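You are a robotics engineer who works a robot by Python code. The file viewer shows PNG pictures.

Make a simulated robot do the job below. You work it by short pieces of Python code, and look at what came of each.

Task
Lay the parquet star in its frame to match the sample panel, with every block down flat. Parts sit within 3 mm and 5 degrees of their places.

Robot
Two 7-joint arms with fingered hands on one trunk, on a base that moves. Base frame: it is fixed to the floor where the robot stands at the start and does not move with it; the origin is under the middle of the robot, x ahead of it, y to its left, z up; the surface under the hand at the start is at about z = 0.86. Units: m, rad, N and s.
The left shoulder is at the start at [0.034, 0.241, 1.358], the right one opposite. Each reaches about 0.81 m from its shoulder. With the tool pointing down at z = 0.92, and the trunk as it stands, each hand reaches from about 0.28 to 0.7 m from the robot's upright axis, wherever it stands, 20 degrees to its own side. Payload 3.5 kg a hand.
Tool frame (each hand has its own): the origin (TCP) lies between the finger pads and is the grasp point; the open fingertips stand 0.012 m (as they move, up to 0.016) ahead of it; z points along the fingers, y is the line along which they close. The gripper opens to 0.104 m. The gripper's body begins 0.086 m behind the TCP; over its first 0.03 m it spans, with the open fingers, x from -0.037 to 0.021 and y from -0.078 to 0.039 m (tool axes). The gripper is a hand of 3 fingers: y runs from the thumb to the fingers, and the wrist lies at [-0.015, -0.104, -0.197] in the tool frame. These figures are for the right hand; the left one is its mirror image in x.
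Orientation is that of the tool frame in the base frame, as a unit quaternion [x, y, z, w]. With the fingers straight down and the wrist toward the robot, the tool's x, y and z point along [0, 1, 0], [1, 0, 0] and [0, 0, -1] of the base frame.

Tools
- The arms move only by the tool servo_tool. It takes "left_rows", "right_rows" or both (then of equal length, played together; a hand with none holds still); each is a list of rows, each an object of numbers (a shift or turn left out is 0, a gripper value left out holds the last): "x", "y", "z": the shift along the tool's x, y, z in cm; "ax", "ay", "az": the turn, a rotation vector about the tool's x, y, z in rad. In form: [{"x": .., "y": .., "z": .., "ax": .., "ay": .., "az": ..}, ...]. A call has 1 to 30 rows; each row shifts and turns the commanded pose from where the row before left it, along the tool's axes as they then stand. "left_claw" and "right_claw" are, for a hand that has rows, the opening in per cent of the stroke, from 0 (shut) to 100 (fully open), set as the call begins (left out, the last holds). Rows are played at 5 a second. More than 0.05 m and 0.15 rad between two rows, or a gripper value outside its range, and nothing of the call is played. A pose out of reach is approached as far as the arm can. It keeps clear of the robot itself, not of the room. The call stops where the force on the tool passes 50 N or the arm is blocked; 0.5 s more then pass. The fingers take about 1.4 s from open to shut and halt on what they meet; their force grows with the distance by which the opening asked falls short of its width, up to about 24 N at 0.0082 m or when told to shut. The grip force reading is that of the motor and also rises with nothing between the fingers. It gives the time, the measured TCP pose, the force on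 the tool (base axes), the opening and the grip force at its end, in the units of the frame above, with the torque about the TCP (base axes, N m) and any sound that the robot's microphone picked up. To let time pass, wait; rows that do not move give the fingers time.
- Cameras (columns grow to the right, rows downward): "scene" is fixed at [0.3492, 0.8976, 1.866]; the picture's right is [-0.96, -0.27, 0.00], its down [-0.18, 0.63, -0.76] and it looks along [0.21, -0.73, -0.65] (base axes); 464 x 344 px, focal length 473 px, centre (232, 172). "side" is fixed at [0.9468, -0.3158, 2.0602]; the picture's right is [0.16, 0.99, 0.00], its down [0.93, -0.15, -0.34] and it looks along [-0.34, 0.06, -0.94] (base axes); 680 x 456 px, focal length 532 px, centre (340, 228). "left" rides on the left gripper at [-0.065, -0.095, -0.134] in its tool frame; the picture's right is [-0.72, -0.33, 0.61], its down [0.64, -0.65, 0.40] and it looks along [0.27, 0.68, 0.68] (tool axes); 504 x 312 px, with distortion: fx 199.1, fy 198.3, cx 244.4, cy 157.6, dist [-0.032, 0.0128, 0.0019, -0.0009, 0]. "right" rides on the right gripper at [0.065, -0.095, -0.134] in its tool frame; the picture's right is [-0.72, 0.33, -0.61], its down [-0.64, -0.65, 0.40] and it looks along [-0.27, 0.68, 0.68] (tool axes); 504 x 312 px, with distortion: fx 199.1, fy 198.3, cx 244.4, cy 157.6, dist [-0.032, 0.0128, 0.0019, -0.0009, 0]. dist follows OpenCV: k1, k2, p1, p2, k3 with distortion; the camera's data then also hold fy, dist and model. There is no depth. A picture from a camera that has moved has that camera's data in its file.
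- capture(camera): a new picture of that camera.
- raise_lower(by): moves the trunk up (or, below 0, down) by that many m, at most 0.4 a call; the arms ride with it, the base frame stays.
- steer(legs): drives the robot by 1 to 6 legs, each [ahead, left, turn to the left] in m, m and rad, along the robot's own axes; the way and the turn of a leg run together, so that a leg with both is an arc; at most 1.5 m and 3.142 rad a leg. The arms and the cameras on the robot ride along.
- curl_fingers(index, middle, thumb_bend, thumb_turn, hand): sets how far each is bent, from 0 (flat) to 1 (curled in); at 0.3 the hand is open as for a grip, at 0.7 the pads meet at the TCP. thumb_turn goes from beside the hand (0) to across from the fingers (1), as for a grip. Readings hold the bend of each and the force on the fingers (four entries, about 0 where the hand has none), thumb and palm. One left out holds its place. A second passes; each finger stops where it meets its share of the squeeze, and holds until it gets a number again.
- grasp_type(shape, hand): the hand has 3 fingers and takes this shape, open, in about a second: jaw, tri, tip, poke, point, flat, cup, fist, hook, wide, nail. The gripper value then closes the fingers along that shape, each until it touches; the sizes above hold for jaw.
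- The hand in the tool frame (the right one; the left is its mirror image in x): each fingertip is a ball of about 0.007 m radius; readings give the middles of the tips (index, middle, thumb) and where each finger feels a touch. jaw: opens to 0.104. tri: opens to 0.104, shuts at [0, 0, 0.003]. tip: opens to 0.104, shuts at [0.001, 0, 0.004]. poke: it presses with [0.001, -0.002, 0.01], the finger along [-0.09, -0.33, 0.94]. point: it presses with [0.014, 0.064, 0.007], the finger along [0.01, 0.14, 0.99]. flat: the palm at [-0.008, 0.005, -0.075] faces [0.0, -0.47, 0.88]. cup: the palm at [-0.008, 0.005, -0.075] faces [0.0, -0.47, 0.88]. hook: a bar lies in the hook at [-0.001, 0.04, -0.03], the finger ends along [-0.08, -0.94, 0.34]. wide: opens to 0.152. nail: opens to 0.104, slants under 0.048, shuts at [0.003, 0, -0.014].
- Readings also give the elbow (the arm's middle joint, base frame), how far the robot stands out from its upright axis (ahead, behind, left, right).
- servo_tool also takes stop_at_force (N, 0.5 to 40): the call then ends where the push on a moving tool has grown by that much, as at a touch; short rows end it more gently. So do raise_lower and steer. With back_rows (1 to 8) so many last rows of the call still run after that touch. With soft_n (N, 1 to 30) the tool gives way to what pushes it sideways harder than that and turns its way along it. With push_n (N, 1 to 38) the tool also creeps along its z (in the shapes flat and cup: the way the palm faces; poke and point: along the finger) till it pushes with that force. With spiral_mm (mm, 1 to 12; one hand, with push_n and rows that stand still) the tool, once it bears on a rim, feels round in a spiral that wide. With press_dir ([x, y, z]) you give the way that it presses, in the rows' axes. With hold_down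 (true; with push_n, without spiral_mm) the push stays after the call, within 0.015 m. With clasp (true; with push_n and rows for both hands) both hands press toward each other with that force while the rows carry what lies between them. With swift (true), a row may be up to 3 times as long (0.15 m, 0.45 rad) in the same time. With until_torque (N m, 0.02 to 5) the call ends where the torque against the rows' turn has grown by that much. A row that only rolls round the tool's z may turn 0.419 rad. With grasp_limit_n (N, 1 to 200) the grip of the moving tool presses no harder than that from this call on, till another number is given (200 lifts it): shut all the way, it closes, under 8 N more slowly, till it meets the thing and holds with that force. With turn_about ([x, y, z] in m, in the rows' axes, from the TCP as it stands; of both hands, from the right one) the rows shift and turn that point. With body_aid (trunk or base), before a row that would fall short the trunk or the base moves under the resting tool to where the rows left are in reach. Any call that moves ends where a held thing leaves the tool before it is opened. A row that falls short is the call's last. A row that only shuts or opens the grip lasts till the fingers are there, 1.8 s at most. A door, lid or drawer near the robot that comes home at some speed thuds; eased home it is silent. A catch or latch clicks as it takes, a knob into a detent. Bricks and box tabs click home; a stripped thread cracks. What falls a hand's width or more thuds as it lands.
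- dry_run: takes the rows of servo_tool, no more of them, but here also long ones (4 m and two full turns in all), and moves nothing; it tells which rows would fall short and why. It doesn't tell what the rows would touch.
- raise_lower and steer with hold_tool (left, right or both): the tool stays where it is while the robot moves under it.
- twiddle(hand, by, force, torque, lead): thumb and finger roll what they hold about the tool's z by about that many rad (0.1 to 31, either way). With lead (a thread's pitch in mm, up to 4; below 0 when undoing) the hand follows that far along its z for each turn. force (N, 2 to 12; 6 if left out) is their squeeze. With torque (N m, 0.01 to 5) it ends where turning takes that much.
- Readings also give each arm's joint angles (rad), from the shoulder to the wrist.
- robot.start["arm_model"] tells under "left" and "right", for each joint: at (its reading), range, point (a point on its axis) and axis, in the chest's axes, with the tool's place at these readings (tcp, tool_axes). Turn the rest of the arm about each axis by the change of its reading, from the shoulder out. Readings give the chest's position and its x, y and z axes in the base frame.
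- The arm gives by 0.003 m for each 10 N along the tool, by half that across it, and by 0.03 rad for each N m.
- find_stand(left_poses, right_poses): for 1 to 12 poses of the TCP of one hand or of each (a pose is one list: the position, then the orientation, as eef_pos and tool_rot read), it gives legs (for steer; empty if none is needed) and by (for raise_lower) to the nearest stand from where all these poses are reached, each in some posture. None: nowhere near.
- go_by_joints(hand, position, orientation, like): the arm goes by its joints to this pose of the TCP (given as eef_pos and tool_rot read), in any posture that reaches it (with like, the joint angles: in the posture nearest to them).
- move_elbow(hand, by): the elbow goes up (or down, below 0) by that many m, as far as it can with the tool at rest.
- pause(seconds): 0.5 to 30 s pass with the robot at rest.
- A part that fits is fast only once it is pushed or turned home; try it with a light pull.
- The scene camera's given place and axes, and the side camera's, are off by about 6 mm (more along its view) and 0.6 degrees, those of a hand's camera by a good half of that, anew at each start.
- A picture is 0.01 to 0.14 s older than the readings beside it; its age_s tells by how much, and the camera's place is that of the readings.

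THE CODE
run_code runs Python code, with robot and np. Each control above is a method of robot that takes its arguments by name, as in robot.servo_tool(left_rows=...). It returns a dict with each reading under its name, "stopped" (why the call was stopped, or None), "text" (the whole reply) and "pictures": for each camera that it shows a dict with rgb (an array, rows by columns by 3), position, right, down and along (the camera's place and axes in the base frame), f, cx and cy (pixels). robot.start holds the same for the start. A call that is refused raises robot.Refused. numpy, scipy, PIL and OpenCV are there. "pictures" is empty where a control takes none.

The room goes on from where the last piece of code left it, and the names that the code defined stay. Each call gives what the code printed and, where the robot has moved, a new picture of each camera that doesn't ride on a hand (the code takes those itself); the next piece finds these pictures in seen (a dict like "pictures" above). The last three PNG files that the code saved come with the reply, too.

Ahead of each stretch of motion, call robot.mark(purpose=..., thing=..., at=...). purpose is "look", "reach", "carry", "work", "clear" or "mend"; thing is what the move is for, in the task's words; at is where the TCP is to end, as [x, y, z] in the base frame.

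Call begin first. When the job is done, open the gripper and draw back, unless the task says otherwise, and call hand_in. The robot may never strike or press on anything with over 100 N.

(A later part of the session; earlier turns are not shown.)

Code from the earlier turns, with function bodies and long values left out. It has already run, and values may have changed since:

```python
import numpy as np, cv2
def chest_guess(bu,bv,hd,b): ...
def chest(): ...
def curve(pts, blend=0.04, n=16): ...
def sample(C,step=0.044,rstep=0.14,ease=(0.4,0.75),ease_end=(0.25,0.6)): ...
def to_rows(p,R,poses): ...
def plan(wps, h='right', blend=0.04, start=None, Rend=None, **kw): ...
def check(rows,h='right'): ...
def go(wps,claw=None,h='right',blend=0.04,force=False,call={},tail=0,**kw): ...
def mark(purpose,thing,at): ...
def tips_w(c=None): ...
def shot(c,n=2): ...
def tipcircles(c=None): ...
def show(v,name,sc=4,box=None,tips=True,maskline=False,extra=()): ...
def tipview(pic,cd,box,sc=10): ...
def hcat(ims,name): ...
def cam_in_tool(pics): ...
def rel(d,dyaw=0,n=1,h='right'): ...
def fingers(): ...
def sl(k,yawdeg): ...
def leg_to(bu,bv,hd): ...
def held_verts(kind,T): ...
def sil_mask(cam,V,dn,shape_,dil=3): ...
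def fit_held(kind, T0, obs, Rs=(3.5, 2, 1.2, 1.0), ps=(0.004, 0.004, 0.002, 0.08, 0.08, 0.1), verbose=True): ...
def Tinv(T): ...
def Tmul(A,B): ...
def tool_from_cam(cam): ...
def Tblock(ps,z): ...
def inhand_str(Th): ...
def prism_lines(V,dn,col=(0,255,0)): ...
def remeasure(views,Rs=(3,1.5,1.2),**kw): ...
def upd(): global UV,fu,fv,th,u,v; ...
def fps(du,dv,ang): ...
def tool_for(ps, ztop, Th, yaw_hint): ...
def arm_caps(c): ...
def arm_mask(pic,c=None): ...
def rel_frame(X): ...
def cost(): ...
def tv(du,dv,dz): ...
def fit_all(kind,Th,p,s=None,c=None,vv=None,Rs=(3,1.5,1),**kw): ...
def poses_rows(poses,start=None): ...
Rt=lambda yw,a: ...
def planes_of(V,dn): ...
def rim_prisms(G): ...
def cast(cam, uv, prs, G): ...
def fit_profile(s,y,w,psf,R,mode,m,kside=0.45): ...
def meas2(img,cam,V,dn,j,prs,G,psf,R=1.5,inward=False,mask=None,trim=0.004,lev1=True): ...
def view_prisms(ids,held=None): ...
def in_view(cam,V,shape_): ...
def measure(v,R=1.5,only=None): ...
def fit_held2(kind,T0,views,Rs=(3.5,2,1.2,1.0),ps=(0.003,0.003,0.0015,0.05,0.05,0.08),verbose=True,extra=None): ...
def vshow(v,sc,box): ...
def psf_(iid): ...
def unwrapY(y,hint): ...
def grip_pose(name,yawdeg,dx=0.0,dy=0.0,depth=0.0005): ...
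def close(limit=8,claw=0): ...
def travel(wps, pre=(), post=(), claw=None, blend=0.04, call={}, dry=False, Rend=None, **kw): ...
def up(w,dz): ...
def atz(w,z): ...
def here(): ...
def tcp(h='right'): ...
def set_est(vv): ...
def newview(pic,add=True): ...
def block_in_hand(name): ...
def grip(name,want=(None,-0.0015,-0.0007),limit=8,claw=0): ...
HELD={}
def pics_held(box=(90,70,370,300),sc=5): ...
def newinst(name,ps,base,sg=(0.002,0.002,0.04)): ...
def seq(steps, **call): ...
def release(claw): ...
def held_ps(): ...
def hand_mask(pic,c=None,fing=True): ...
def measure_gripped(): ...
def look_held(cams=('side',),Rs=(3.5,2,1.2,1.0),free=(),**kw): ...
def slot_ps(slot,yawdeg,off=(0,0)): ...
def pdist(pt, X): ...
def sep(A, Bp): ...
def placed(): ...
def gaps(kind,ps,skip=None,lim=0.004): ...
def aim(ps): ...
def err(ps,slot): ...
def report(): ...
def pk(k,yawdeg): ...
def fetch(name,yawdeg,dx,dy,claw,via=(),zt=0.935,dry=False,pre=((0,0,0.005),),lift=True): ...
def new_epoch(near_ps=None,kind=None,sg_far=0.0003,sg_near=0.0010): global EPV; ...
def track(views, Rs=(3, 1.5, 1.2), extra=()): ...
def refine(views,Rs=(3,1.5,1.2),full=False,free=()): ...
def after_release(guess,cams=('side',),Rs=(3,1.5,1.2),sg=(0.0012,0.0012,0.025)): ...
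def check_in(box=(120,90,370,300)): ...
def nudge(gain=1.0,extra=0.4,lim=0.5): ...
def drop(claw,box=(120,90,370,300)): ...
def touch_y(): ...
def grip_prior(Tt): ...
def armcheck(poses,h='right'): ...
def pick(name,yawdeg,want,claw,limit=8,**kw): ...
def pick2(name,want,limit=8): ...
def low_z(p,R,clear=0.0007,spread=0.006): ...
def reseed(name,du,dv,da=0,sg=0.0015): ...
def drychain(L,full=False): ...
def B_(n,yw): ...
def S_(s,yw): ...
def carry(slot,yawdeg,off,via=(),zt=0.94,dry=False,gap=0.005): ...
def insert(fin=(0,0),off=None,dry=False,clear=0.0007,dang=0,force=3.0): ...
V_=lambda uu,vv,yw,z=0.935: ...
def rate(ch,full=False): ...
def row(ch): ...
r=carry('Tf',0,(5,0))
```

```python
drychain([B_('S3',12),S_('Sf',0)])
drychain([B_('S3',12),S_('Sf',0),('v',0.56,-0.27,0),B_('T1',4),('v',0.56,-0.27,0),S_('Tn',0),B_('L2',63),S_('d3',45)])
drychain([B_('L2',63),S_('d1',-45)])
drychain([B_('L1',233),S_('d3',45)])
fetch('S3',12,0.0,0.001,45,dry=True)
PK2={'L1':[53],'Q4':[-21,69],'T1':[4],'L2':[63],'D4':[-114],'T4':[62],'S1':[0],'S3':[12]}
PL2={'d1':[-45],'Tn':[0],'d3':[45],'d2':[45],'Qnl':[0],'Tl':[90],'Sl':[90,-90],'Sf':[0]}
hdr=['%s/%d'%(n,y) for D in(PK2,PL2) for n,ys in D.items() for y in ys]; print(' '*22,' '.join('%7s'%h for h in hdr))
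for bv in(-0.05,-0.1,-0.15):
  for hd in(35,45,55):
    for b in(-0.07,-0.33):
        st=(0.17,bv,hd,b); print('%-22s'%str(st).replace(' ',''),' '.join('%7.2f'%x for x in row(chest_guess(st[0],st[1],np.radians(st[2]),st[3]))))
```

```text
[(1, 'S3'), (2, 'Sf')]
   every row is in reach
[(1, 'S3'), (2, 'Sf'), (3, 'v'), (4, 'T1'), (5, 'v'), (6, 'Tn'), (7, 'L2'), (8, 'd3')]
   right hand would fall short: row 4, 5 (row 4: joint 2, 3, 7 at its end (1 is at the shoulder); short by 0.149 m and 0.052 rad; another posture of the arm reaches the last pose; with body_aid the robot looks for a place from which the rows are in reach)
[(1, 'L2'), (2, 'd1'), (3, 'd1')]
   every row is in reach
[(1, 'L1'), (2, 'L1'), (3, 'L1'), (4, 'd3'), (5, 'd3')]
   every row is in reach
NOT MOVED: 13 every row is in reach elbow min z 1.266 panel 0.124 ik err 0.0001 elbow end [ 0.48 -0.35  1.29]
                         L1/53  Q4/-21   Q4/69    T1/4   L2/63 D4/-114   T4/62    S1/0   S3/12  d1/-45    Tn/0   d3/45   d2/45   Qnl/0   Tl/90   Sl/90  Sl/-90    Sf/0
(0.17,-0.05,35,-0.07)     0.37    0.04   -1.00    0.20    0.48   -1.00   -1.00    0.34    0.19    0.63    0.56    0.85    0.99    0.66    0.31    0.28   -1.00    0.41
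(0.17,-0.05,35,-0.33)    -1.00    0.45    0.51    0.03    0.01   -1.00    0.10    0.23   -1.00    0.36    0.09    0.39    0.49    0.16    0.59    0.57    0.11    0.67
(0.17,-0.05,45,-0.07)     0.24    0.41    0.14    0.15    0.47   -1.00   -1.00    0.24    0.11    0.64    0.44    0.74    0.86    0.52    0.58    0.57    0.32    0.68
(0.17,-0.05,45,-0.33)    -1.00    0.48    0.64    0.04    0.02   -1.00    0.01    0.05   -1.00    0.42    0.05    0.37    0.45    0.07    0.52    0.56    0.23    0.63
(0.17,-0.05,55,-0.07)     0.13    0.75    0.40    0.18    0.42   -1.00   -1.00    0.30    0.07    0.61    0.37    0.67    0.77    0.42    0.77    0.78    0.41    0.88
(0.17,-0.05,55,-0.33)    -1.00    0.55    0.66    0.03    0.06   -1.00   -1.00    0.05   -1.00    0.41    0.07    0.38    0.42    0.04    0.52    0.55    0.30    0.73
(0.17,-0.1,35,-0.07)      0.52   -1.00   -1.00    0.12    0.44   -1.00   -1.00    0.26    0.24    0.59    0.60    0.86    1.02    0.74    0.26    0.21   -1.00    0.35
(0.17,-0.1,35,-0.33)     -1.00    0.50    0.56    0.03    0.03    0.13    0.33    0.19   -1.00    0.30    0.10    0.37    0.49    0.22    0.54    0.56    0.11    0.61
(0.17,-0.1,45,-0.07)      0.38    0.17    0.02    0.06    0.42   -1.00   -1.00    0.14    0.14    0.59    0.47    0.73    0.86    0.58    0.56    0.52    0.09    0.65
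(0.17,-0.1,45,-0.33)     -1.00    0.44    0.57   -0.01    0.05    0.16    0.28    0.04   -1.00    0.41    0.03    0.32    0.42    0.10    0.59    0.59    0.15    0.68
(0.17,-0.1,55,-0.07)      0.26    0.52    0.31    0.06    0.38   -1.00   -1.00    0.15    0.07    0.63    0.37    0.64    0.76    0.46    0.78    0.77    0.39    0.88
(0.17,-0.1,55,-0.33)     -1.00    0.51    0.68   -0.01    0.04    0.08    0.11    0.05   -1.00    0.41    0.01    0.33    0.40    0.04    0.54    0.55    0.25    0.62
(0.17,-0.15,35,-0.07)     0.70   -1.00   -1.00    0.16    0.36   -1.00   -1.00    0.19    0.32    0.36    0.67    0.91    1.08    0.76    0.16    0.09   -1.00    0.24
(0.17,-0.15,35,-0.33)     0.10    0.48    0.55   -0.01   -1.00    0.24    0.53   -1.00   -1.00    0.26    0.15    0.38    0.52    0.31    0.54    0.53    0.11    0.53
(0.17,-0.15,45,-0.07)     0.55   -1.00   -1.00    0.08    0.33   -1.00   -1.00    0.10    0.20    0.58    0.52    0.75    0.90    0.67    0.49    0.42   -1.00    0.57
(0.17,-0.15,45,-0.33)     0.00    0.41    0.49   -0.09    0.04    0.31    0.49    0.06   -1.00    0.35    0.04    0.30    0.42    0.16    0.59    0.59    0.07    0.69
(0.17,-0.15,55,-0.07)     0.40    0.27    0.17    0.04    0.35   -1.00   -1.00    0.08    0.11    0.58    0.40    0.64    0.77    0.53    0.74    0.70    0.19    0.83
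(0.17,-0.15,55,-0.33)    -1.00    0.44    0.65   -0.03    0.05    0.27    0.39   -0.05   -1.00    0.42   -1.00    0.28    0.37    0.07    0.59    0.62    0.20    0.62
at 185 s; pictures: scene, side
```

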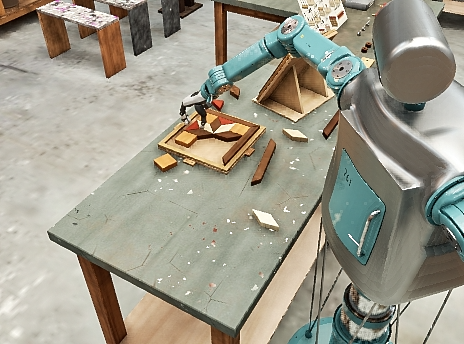

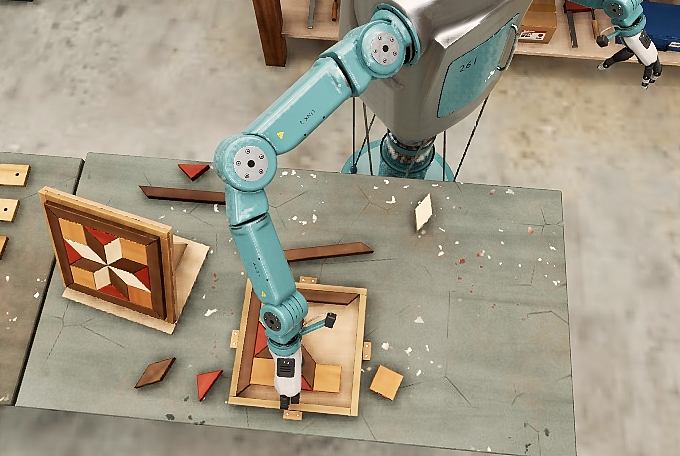

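```python
r=fetch('S3',12,0.002,0.001,42)
vshow(HELD['views'][0],3,(20,0,504,312)).save('a.png'); vshow(HELD['views'][1],7,(225,230,390,425)).save('b.png'); report()
```

```text
t=188.2 stop=None uv=[ 0.6257 -0.1413] z=0.8803 yaw=11.89 tilt=[-0.09 -0.24] F=[0.4, -0.1, -0.1] gap=0.0439 gf=0.1 elbow=[ 0.48  -0.351  1.296] q=[ 1.35  2.04 -2.42  2.35 -0.27 -0.76  1.94]
   rows 13 miss mm [0.44 0.19 0.03] yaw deg 0.01
   views [('right', 79, 0.15, [0.7, -0.3, -0.7, -0.4, -1.5, -1.7]), ('side', 195, 0.12, '')]
    in hand mm [-2.49 -0.98  1.2 ] tilt(x,y) [-0.1  0.1] ang 179.97 z by readings 0.30
   S2 Sr [-0.23 -1.67  0.06] {'Qnr': 1.5, 'Tr': 1.8, 'd6': 1.4, 'Qfr': 1.2}
   S4 Sn [-0.91  1.03 -0.2 ] {'Qnr': 0.5, 'd4': -0.2}
   Q2 Qnr [-0.97 -0.68  0.43] {'Sr': 1.5, 'Sn': 0.5, 'd4': 1.3, 'd5': 0.4, 'Tr': 0.4}
   D2 d4 [-2.67  1.18  1.59] {'Sn': -0.2, 'Qnr': 1.3, 'd5': 0.9, 'd0': 1.1}
   L4 d5 [-1.29  1.75  0.58] {'Qnr': 0.4, 'd4': 0.9, 'Tr': 1.5, 'd6': -0.7, 'd7': 1.1, 'd0': 1.2}
   T3 Tr [-1.7  -0.54 -0.  ] {'Sr': 1.8, 'Qnr': 0.4, 'd5': 1.5, 'd6': -0.4, 'Qfr': 1.3}
   D3 d6 [-2.35 -1.19  0.52] {'Sr': 1.4, 'd5': -0.7, 'Tr': -0.4, 'Qfr': 0.8, 'd7': 1.5}
   Q3 Qfr [-1.58 -0.87 -0.31] {'Sr': 1.2, 'Tr': 1.3, 'd6': 0.8, 'd7': 0.9, 'Tf': 2.6}
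   L3 d7 [-1.48 -0.4  -0.17] {'d5': 1.1, 'd6': 1.5, 'Qfr': 0.9, 'd0': 1.6, 'Tf': 1.6}
   D1 d0 [-1.9   0.92 -1.72] {'d4': 1.1, 'd5': 1.2, 'd7': 1.6, 'Qfl': -0.6, 'Tf': 1.1}
   Q1 Qfl [-0.7  -0.21 -0.38] {'d0': -0.6, 'Tf': 1.1}
   T2 Tf [-0.44  0.41 -0.75] {'Qfr': 2.6, 'd7': 1.6, 'd0': 1.1, 'Qfl': 1.1}
at 188 s; pictures: scene, side, a.png, b.png
```

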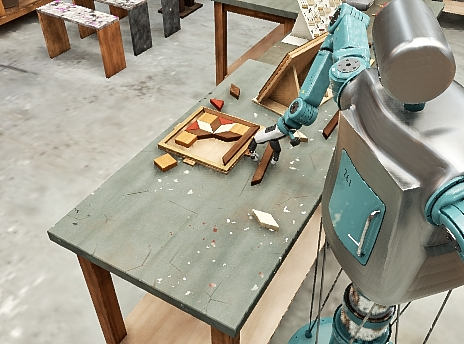

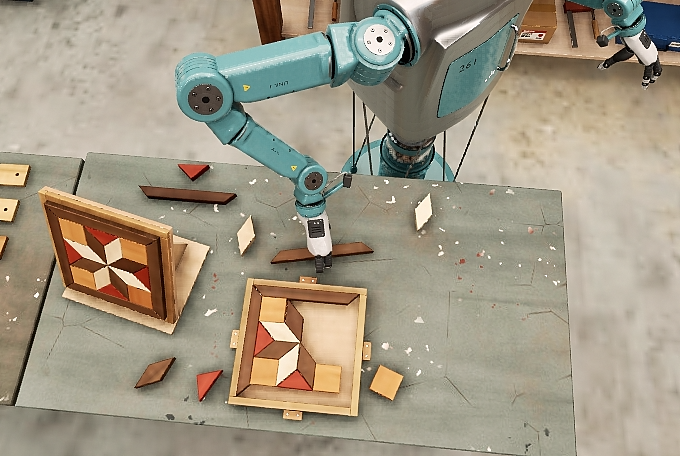

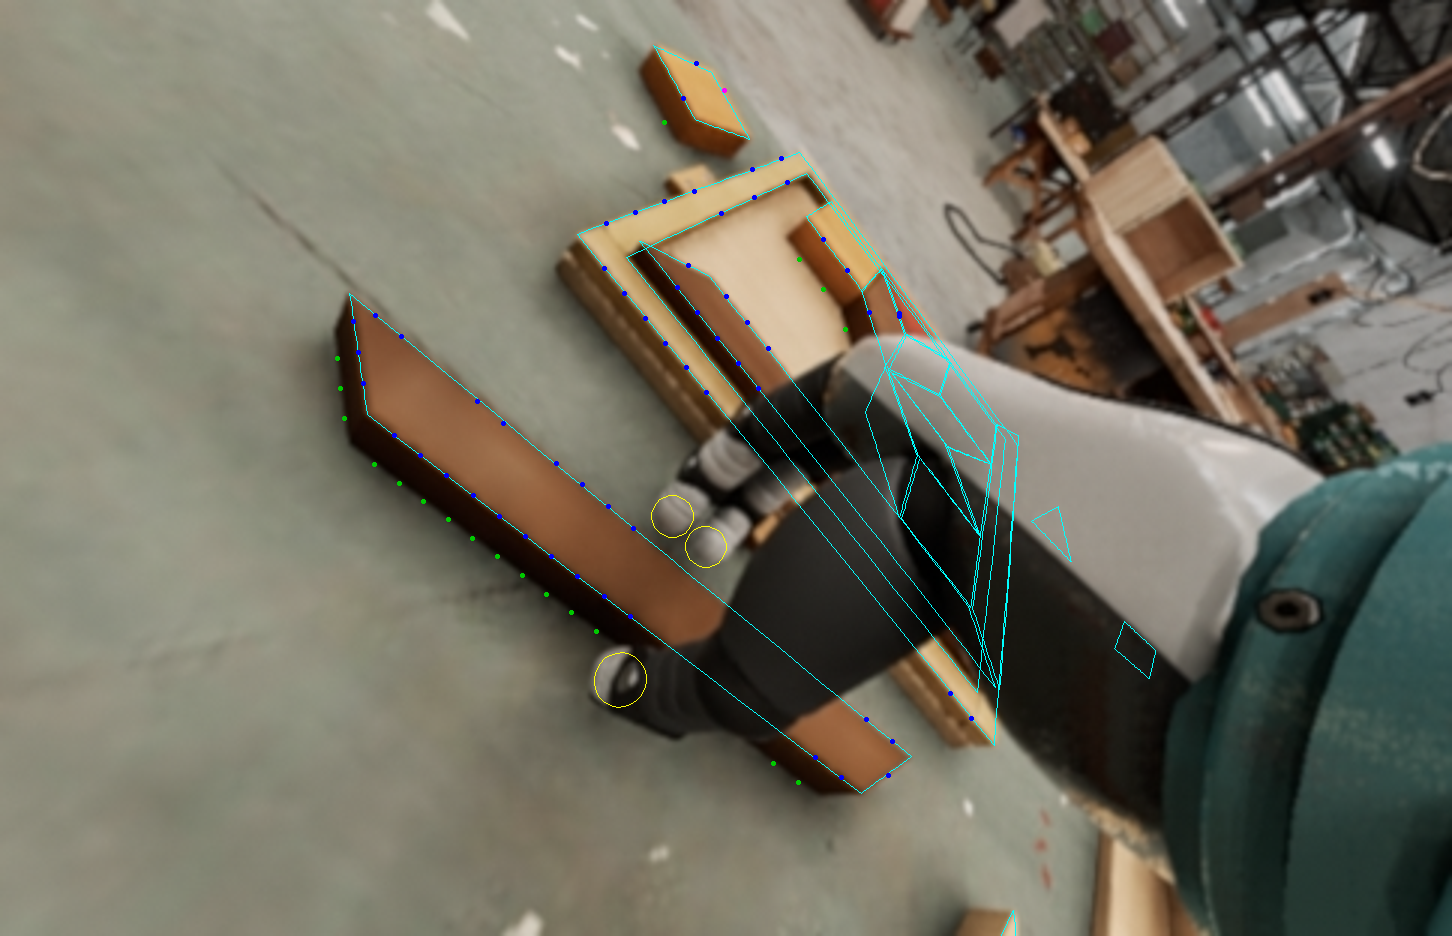

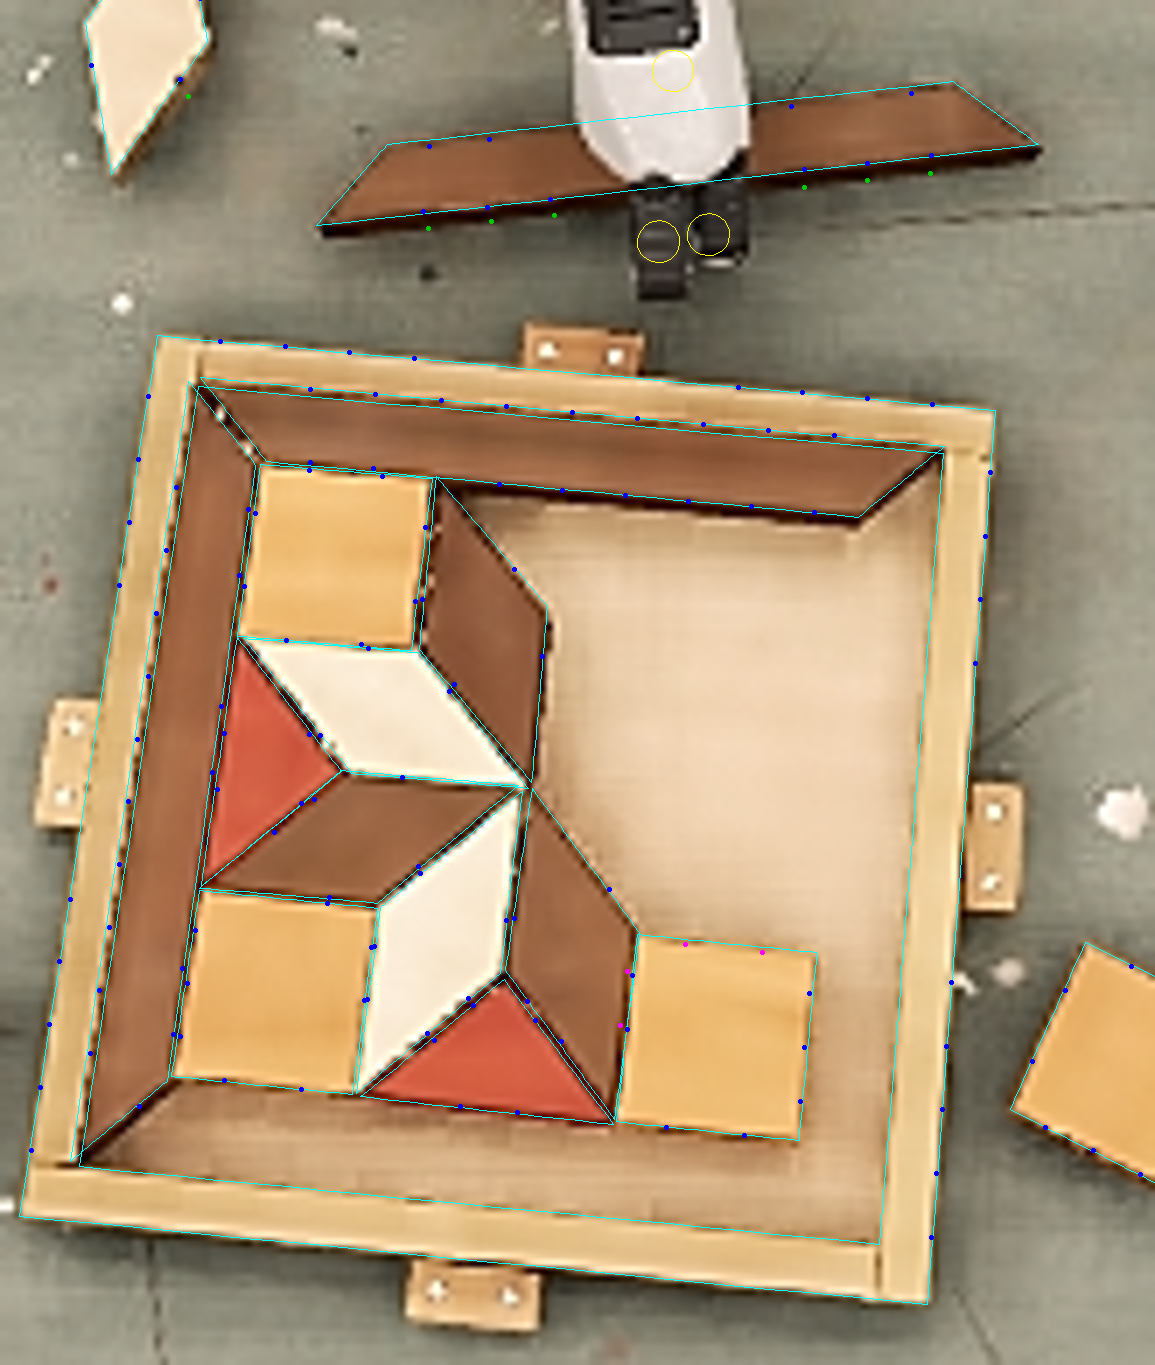

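```python
grip('S3',want=(None,None,0.0002),limit=8); measure_gripped()
for off in [(3,0),(3,0.3),(0,0.3),(-0.3,0.3)]: print(off,gaps('S',slot_ps('Sf',0,off),lim=0.01))
carry('Sf',0,(3.5,0.3),dry=True,gap=0.006)
```

```text
before in hand mm [-2.49 -0.98  1.2 ] tilt(x,y) [-0.1  0.1] ang 179.97 fix [0. 0. 1.]
t=190.4 stop=None uv=[ 0.6259 -0.1399] z=0.8792 yaw=11.89 tilt=[-0.08 -0.08] F=[0.1, 0.5, -0.7] gap=0.0213 gf=8.1 elbow=[ 0.486 -0.344  1.296] q=[ 1.34  2.02 -2.43  2.34 -0.29 -0.77  1.97]
   > right_touch: [[0.0062, 0.0125, 0.0042], [-0.0109, 0.0119, 0.0034], [0.0007, -0.0139, 0.0038]]
    ['right_bend: [0.63, 0.62, 0.61, 1.0]', 'right_finger forces: [4.6, 2.5, 0.1, 0.0, 7.2, 0.1]', 'right_fingertips: [[0.0056, 0.0168, 0.004], [-0.0109, 0.017, 0.0047], [-0.0009, -0.019, 0.0027]]', 'right_touch: [[0.0062, 0.0125, 0.0042], [-0.0109, 0.0119, 0.0034], [0.0007, -0.0139, 0.0038]]']
   views [('right', 80, 0.12, [0.2, 0.4, -0.4, -1.0, -0.7, 0.7]), ('side', 198, 0.13, '')]
   gripped in hand mm [-2.72 -0.68 -0.22] tilt(x,y) [-0.06  0.07] ang 179.94
(3, 0) {'Sr': 4.0, 'Qfr': 5.1, 'd7': 5.4, 'd0': 5.1, 'Qfl': 4.1, 'Tf': 3.7}
(3, 0.3) {'Sr': 4.2, 'Qfr': 5.1, 'd7': 5.4, 'd0': 5.1, 'Qfl': 4.1, 'Tf': 3.7}
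(0, 0.3) {'Sr': 2.1, 'Qfr': 2.1, 'd7': 2.4, 'd0': 2.1, 'Qfl': 1.1, 'Tf': 0.7}
(-0.3, 0.3) {'Sr': 1.9, 'Qfr': 1.8, 'd7': 2.1, 'd0': 1.8, 'Qfl': 0.8, 'Tf': 0.4}
NOT MOVED: 13 every row is in reach elbow min z 1.248 panel 0.132 ik err 0.0001 elbow end [ 0.61 -0.24  1.25]
at 190 s; pictures: scene, side
```

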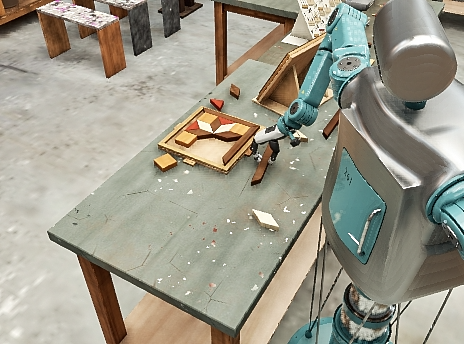

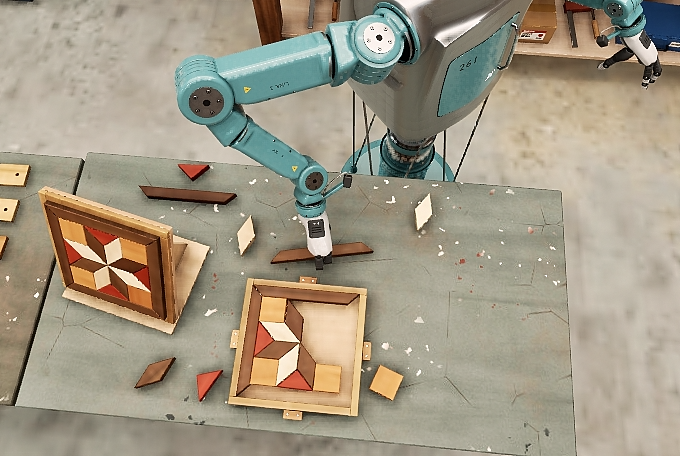

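```python
r=carry('Sf',0,(3.5,0.2),gap=0.006)
if r is not None:
    T=look_held(); pics_held((20,0,420,312),3.5); insert(fin=(-0.3,0.2),dry=True); report()
```

```text
t=193.4 stop=None uv=[ 0.9557 -0.165 ] z=0.9146 yaw=-0.06 tilt=[0. 0.] F=[0.8, 0.0, -0.5] gap=0.0202 gf=8.4 elbow=[ 0.611 -0.245  1.246] q=[ 0.77  1.48 -1.23  1.13  1.26 -0.5   0.74]
   > right_touch: [[0.0058, 0.0108, 0.0038], [-0.0114, 0.0119, 0.0053], [0.0007, -0.0145, 0.0032]]
   rows 13 miss mm [ 0.41 -0.03 -1.02] yaw deg -0.11
    ['right_bend: [0.63, 0.63, 0.62, 1.0]', 'right_finger forces: [5.0, 2.3, 0.0, 0.0, 7.2, 0.0]', 'right_fingertips: [[0.0058, 0.0152, 0.0036], [-0.0121, 0.0166, 0.0043], [-0.0006, -0.0203, 0.0029]]', 'right_touch: [[0.0058, 0.0108, 0.0038], [-0.0114, 0.0119, 0.0053], [0.0007, -0.0145, 0.0032]]']
   views [('right', 111, 0.15, [1.0, -0.3, -0.8, 3.6, 0.2, 0.8])]
   held n [42] mad 0.25 sd [0.15 0.18 0.22] [0.17 0.21 0.12]
   hand only  in hand mm [-4.24 -1.46 -0.7 ] tilt(x,y) [-0.35 -0.22] ang -179.23
   held n [42, 12] mad 0.41 sd [0.11 0.18 0.17] [0.14 0.21 0.09]
   all        in hand mm [-4.01 -1.4  -0.54] tilt(x,y) [-0.14 -0.25] ang -179.41
   bottom corners (frame mm) [[98.0, 93.7], [100.2, -97.0], [125.9, -122.2], [123.2, 119.4]] over floor [24.6 23.9 24.  24.9]
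   fix [0.35 1.72] slack [ 0.22 -0.1 ] yaw -0.64 down -10.7 slide [-3.8  0. ] gaps on entry {} at the end {'Sr': 1.9, 'Qfr': 1.9, 'd7': 2.2, 'd0': 1.9, 'Qfl': 0.8, 'Tf': 0.4}
   S2 Sr [-0.19 -1.66  0.05] {'Qnr': 1.5, 'Tr': 1.8, 'd6': 1.5, 'Qfr': 1.0}
   S4 Sn [-0.9   1.07 -0.2 ] {'Qnr': 0.5, 'd4': -0.3}
   Q2 Qnr [-0.98 -0.68  0.41] {'Sr': 1.5, 'Sn': 0.5, 'd4': 1.4, 'd5': 0.4, 'Tr': 0.4}
   D2 d4 [-2.75  1.25  1.6 ] {'Sn': -0.3, 'Qnr': 1.4, 'd5': 1.0, 'd0': 1.3}
   L4 d5 [-1.27  1.74  0.59] {'Qnr': 0.4, 'd4': 1.0, 'Tr': 1.4, 'd6': -0.7, 'd7': 1.1, 'd0': 1.1}
   T3 Tr [-1.68 -0.52 -0.05] {'Sr': 1.8, 'Qnr': 0.4, 'd5': 1.4, 'd6': -0.4, 'Qfr': 1.3}
   D3 d6 [-2.35 -1.17  0.57] {'Sr': 1.5, 'd5': -0.7, 'Tr': -0.4, 'Qfr': 0.7, 'd7': 1.3}
   Q3 Qfr [-1.69 -1.05 -0.18] {'Sr': 1.0, 'Tr': 1.3, 'd6': 0.7, 'd7': 0.8, 'Tf': 2.9}
   L3 d7 [-1.57 -0.57 -0.46] {'d5': 1.1, 'd6': 1.3, 'Qfr': 0.8, 'd0': 1.8, 'Tf': 2.2}
   D1 d0 [-1.89  0.94 -1.63] {'d4': 1.3, 'd5': 1.1, 'd7': 1.8, 'Qfl': -1.2, 'Tf': 1.0}
   Q1 Qfl [-0.65 -0.78 -0.37] {'d0': -1.2, 'Tf': 0.5}
   T2 Tf [-0.47  0.6  -0.67] {'Qfr': 2.9, 'd7': 2.2, 'd0': 1.0, 'Qfl': 0.5}
at 193 s; pictures: scene, side, a.png, b.png
```

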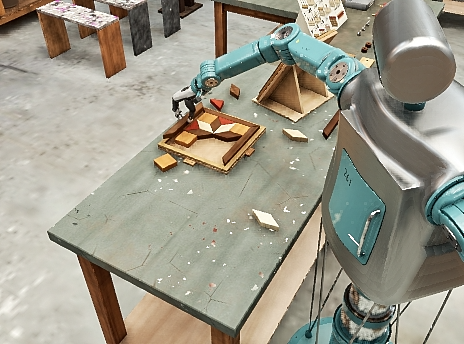

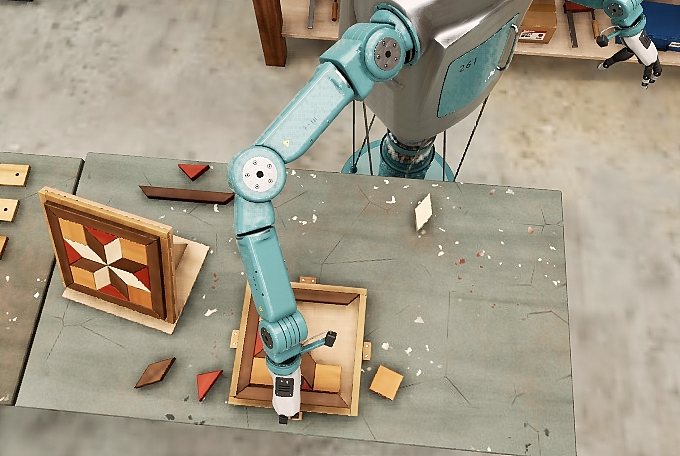

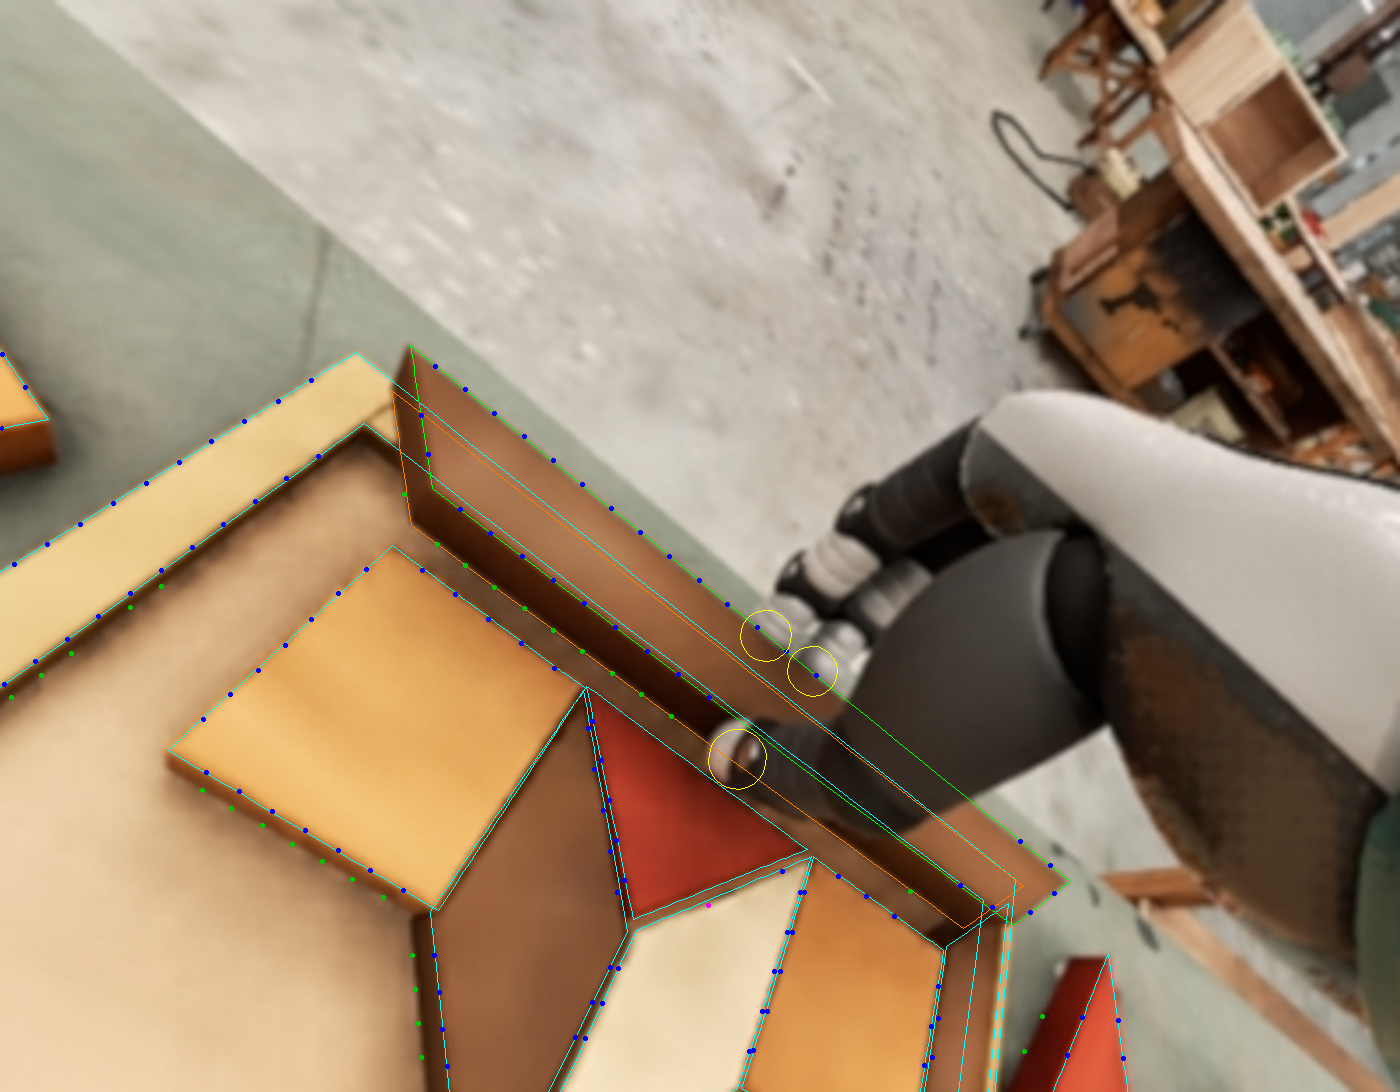

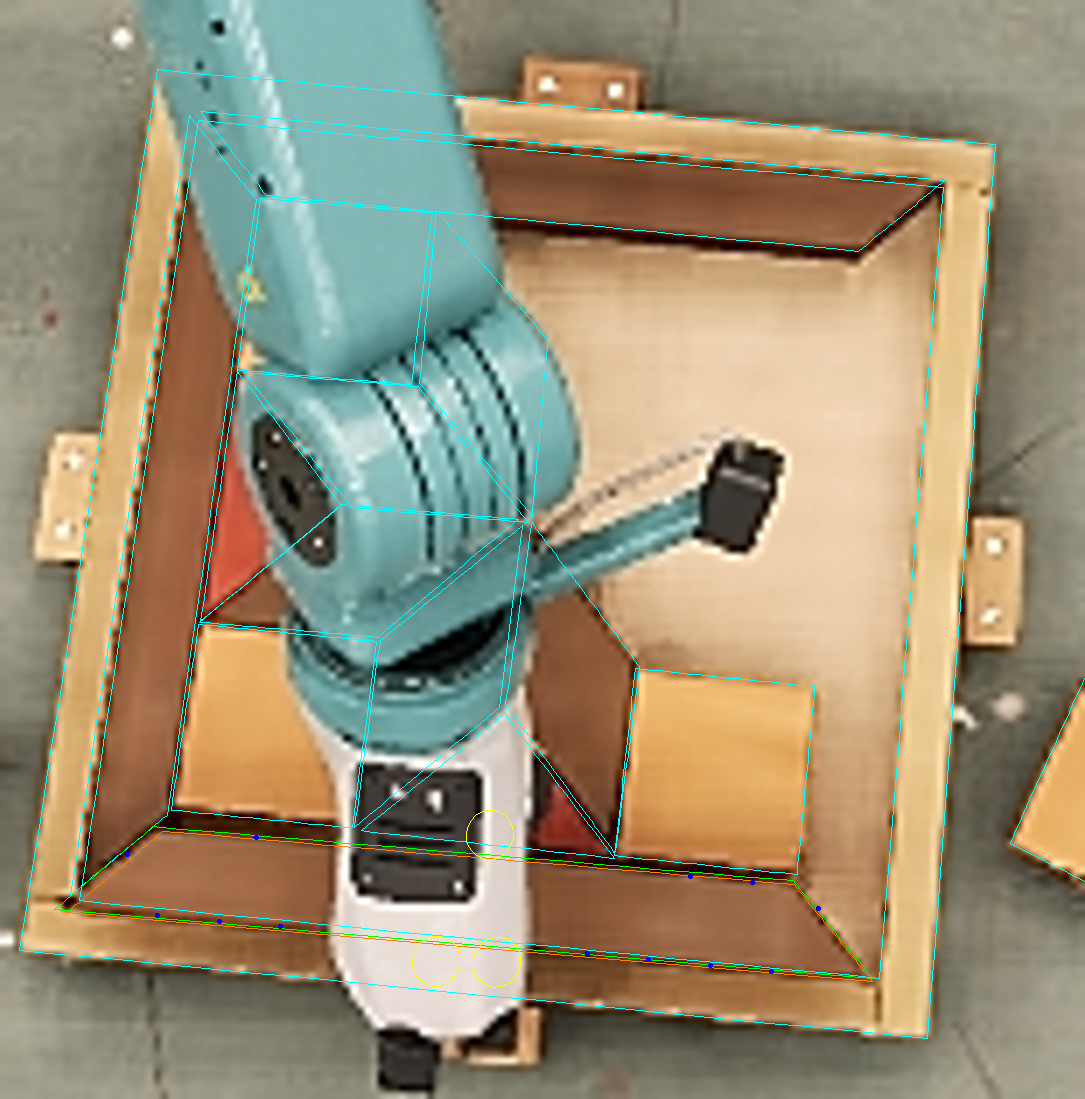

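```python
insert(fin=(-0.6,0.1)); g0=check_in(box=(110,80,345,290)); report()
```

```text
fix [0.35 1.72] slack [ 0.22 -0.1 ] yaw -0.64 down -10.7 slide [-4.1 -0.1] gaps on entry {} at the end {'Sr': 1.6, 'Qfr': 1.6, 'd7': 1.9, 'd0': 1.6, 'Qfl': 0.5, 'Tf': 0.1}
t=194.8 stop=None uv=[ 0.9524 -0.1642] z=0.9040 yaw=-0.56 tilt=[0.09 0.07] F=[0.2, 0.6, 0.0] gap=0.0202 gf=7.4 elbow=[ 0.612 -0.246  1.243] q=[ 0.75  1.47 -1.24  1.13  1.22 -0.48  0.8 ]
   > right_touch: [[0.0061, 0.0124, 0.0045], [-0.0116, 0.0125, 0.0048], [0.0006, -0.0143, 0.0032]]
    ['right_bend: [0.63, 0.63, 0.62, 1.0]', 'right_finger forces: [5.1, 2.3, 0.0, 0.1, 7.3, 0.0]', 'right_fingertips: [[0.0058, 0.0152, 0.0036], [-0.0121, 0.0166, 0.0043], [-0.0006, -0.0203, 0.0029]]', 'right_touch: [[0.0061, 0.0124, 0.0045], [-0.0116, 0.0125, 0.0048], [0.0006, -0.0143, 0.0032]]']
   views [('right', 118, 0.13, [-0.1, 0.1, 0.5, 2.0, -0.9, 0.4])]
   held n [34] mad 0.33 sd [0.25 0.19 0.33] [0.27 0.29 0.17]
   hand only  in hand mm [-4.   -1.86 -1.22] tilt(x,y) [-0.44  0.12] ang -179.14
   held n [32, 11] mad 0.50 sd [0.17 0.17 0.23] [0.23 0.27 0.13]
   all        in hand mm [-3.71 -1.12 -0.12] tilt(x,y) [-0.52 -0.37] ang -179.11
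   bottom corners (frame mm) [[95.3, 95.2], [96.8, -95.5], [122.4, -120.8], [120.6, 120.8]] over floor [13.3 11.3 11.3 13.7]
   now [ 0.13 -0.19  0.43] wanted [-0.6  0.1  0. ] {'Sr': 3.1, 'Qfr': 3.0, 'd7': 3.1, 'd0': 2.4, 'Qfl': 0.6, 'Tf': 0.7}
   S2 Sr [-0.19 -2.42 -0.13] {'Qnr': 1.9, 'Tr': 2.5, 'd6': 2.3, 'Qfr': 1.6}
   S4 Sn [-0.9   1.07 -0.2 ] {'Qnr': 0.5, 'd4': -0.3}
   Q2 Qnr [-0.98 -0.68  0.41] {'Sr': 1.9, 'Sn': 0.5, 'd4': 1.4, 'd5': 0.4, 'Tr': 0.4}
   D2 d4 [-2.75  1.25  1.6 ] {'Sn': -0.3, 'Qnr': 1.4, 'd5': 1.0, 'd0': 1.8}
   L4 d5 [-1.27  1.74  0.59] {'Qnr': 0.4, 'd4': 1.0, 'Tr': 1.4, 'd6': -0.7, 'd7': 1.2, 'd0': 0.4}
   T3 Tr [-1.68 -0.52 -0.05] {'Sr': 2.5, 'Qnr': 0.4, 'd5': 1.4, 'd6': -0.4, 'Qfr': 1.0}
   D3 d6 [-2.35 -1.17  0.57] {'Sr': 2.3, 'd5': -0.7, 'Tr': -0.4, 'Qfr': 0.4, 'd7': 1.1}
   Q3 Qfr [-2.02 -1.6  -0.11] {'Sr': 1.6, 'Tr': 1.0, 'd6': 0.4, 'd7': 0.9}
   L3 d7 [-1.57 -0.75 -0.73] {'d5': 1.2, 'd6': 1.1, 'Qfr': 0.9, 'd0': 2.0, 'Tf': 1.8}
   D1 d0 [-2.06  0.84 -0.92] {'d4': 1.8, 'd5': 0.4, 'd7': 2.0, 'Qfl': -1.1, 'Tf': 1.7}
   Q1 Qfl [-0.68 -0.88 -0.3 ] {'d0': -1.1, 'Tf': 0.6}
   T2 Tf [-0.91  0.32 -1.01] {'d7': 1.8, 'd0': 1.7, 'Qfl': 0.6}
at 195 s; pictures: scene, side, a.png, b.png
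```

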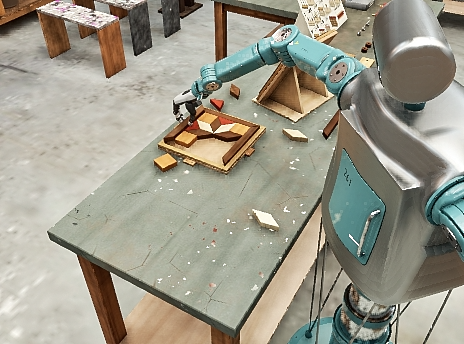

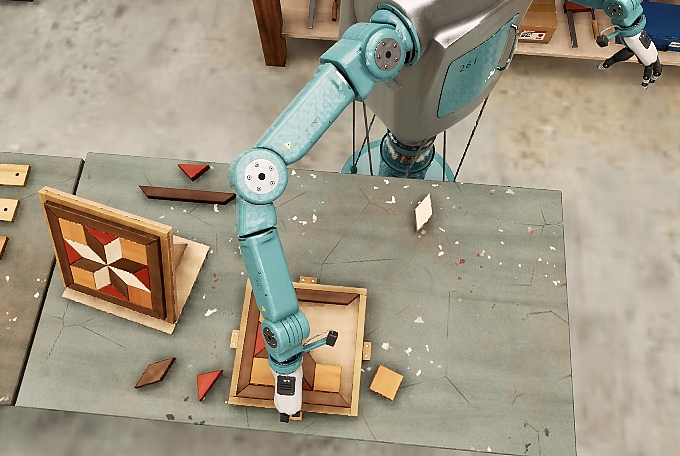

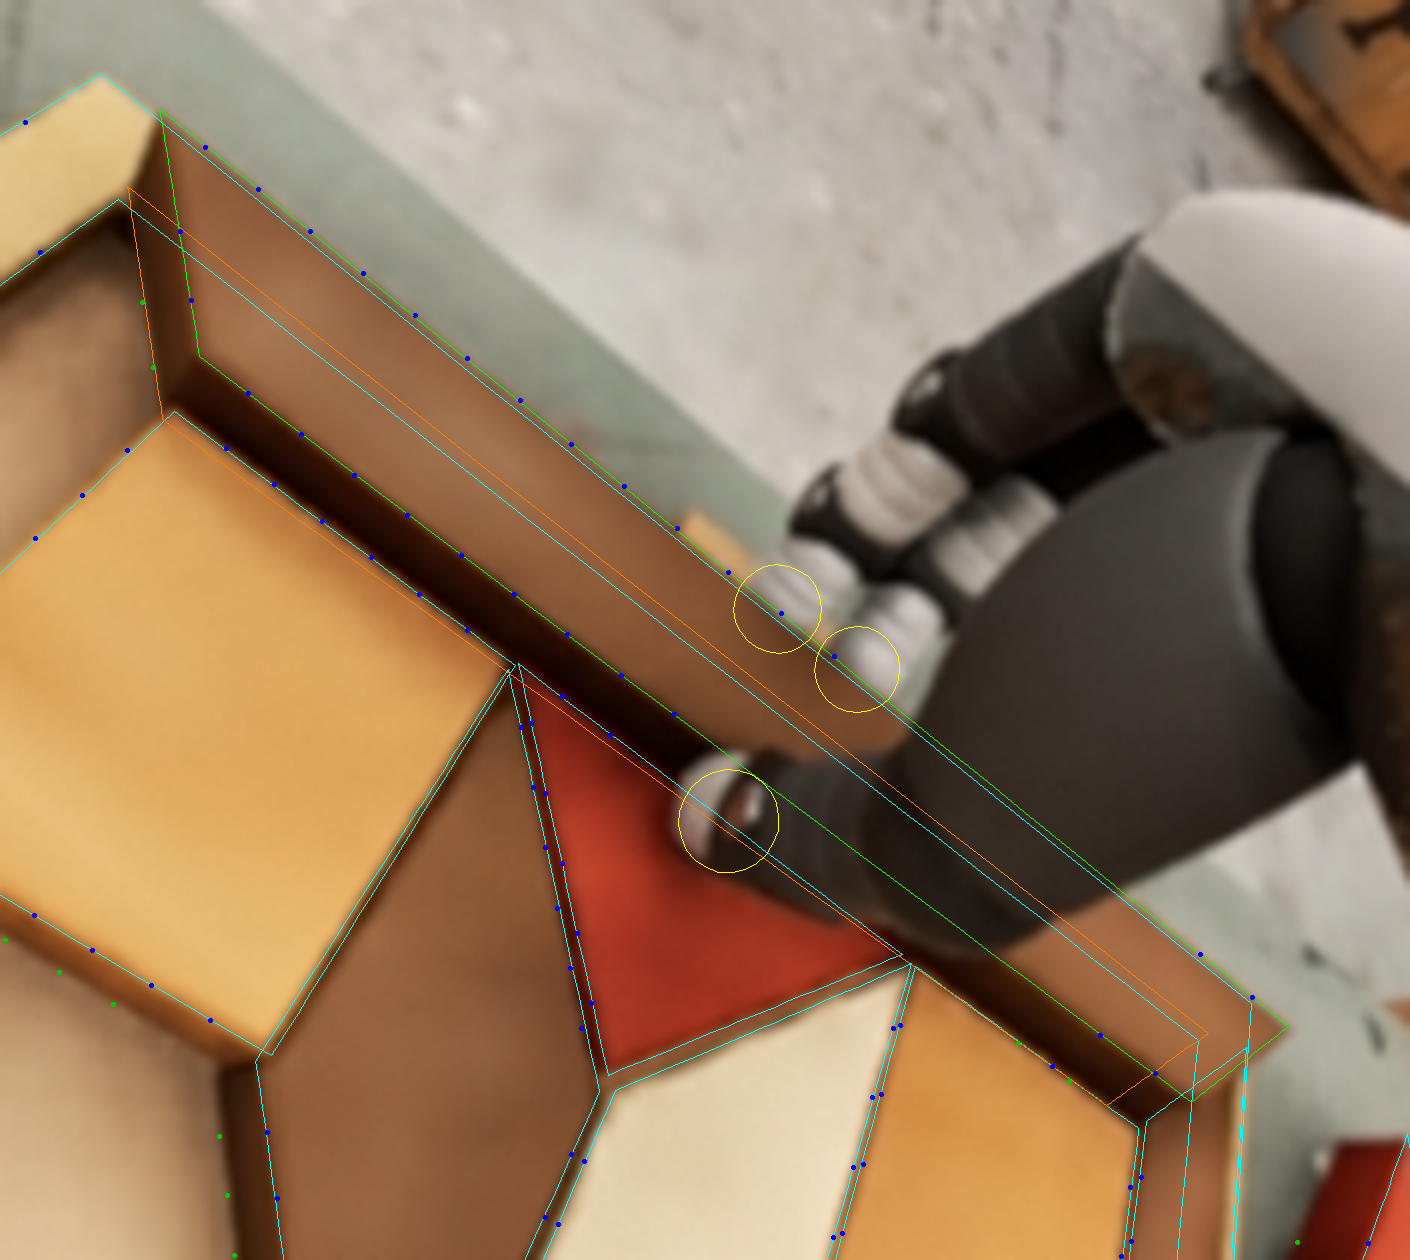

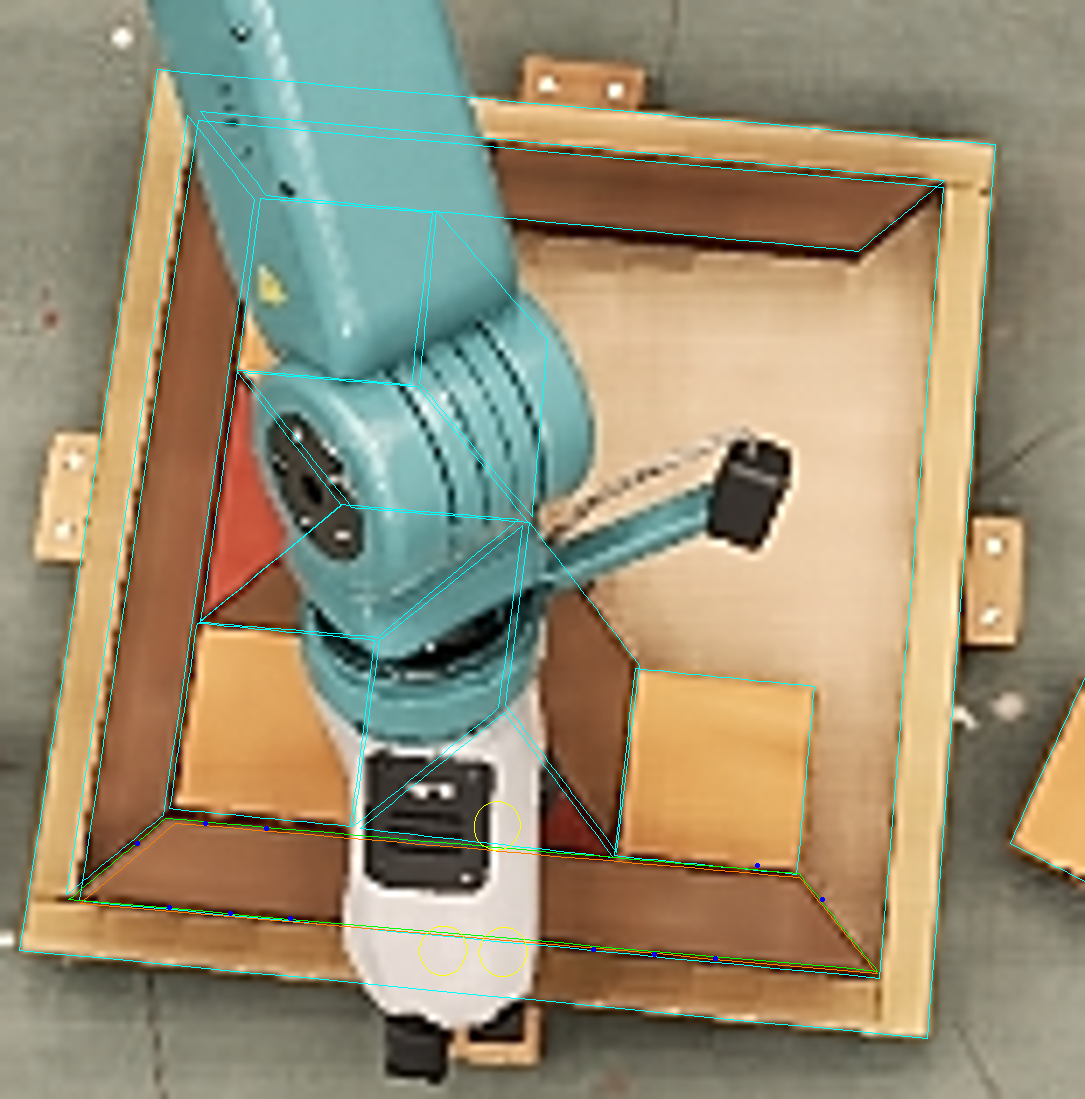

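```python
seq([(-0.45,0.1,0,-0.28)]*2,stop_at_force=3.0); fingers(); g0=check_in(box=(110,80,345,290))
```

```text
t=195.7 stop=None uv=[ 0.9497 -0.164 ] z=0.9041 yaw=-1.04 tilt=[0.09 0.07] F=[0.6, -0.4, 0.5] gap=0.0203 gf=7.7 elbow=[ 0.613 -0.243  1.242] q=[ 0.74  1.47 -1.24  1.14  1.19 -0.48  0.84]
   > right_touch: [[0.007, 0.0117, 0.0043], [-0.0116, 0.0117, 0.0035], [-0.0006, -0.0141, 0.0032]]
    ['right_bend: [0.63, 0.63, 0.62, 1.0]', 'right_finger forces: [5.1, 2.6, 0.0, 0.1, 7.7, 0.0]', 'right_fingertips: [[0.0058, 0.0152, 0.0036], [-0.0121, 0.0166, 0.0043], [-0.0006, -0.0203, 0.0029]]', 'right_touch: [[0.007, 0.0117, 0.0043], [-0.0116, 0.0117, 0.0035], [-0.0006, -0.0141, 0.0032]]']
   views [('right', 109, 0.13, [1.1, 0.1, 0.6, 2.3, -0.1, 1.3])]
   held n [27] mad 0.26 sd [0.28 0.21 0.41] [0.41 0.33 0.27]
   hand only  in hand mm [-4.25 -1.16 -0.38] tilt(x,y) [-1.33  0.03] ang -178.17
   held n [29, 9] mad 0.32 sd [0.21 0.18 0.28] [0.29 0.3  0.17]
   all        in hand mm [-4.1  -1.19 -0.43] tilt(x,y) [-1.1 -0. ] ang -178.35
   bottom corners (frame mm) [[93.0, 94.8], [95.2, -95.9], [121.0, -121.1], [118.2, 120.5]] over floor [14.8 10.9 10.4 15.4]
   now [-1.77 -0.62  0.66] wanted [-0.6  0.1  0. ] {'Sr': 2.0, 'Qfr': 1.5, 'd7': 2.4, 'd0': 0.4, 'Qfl': -1.4, 'Tf': -1.4}
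at 196 s; pictures: scene, side, a.png, b.png
```

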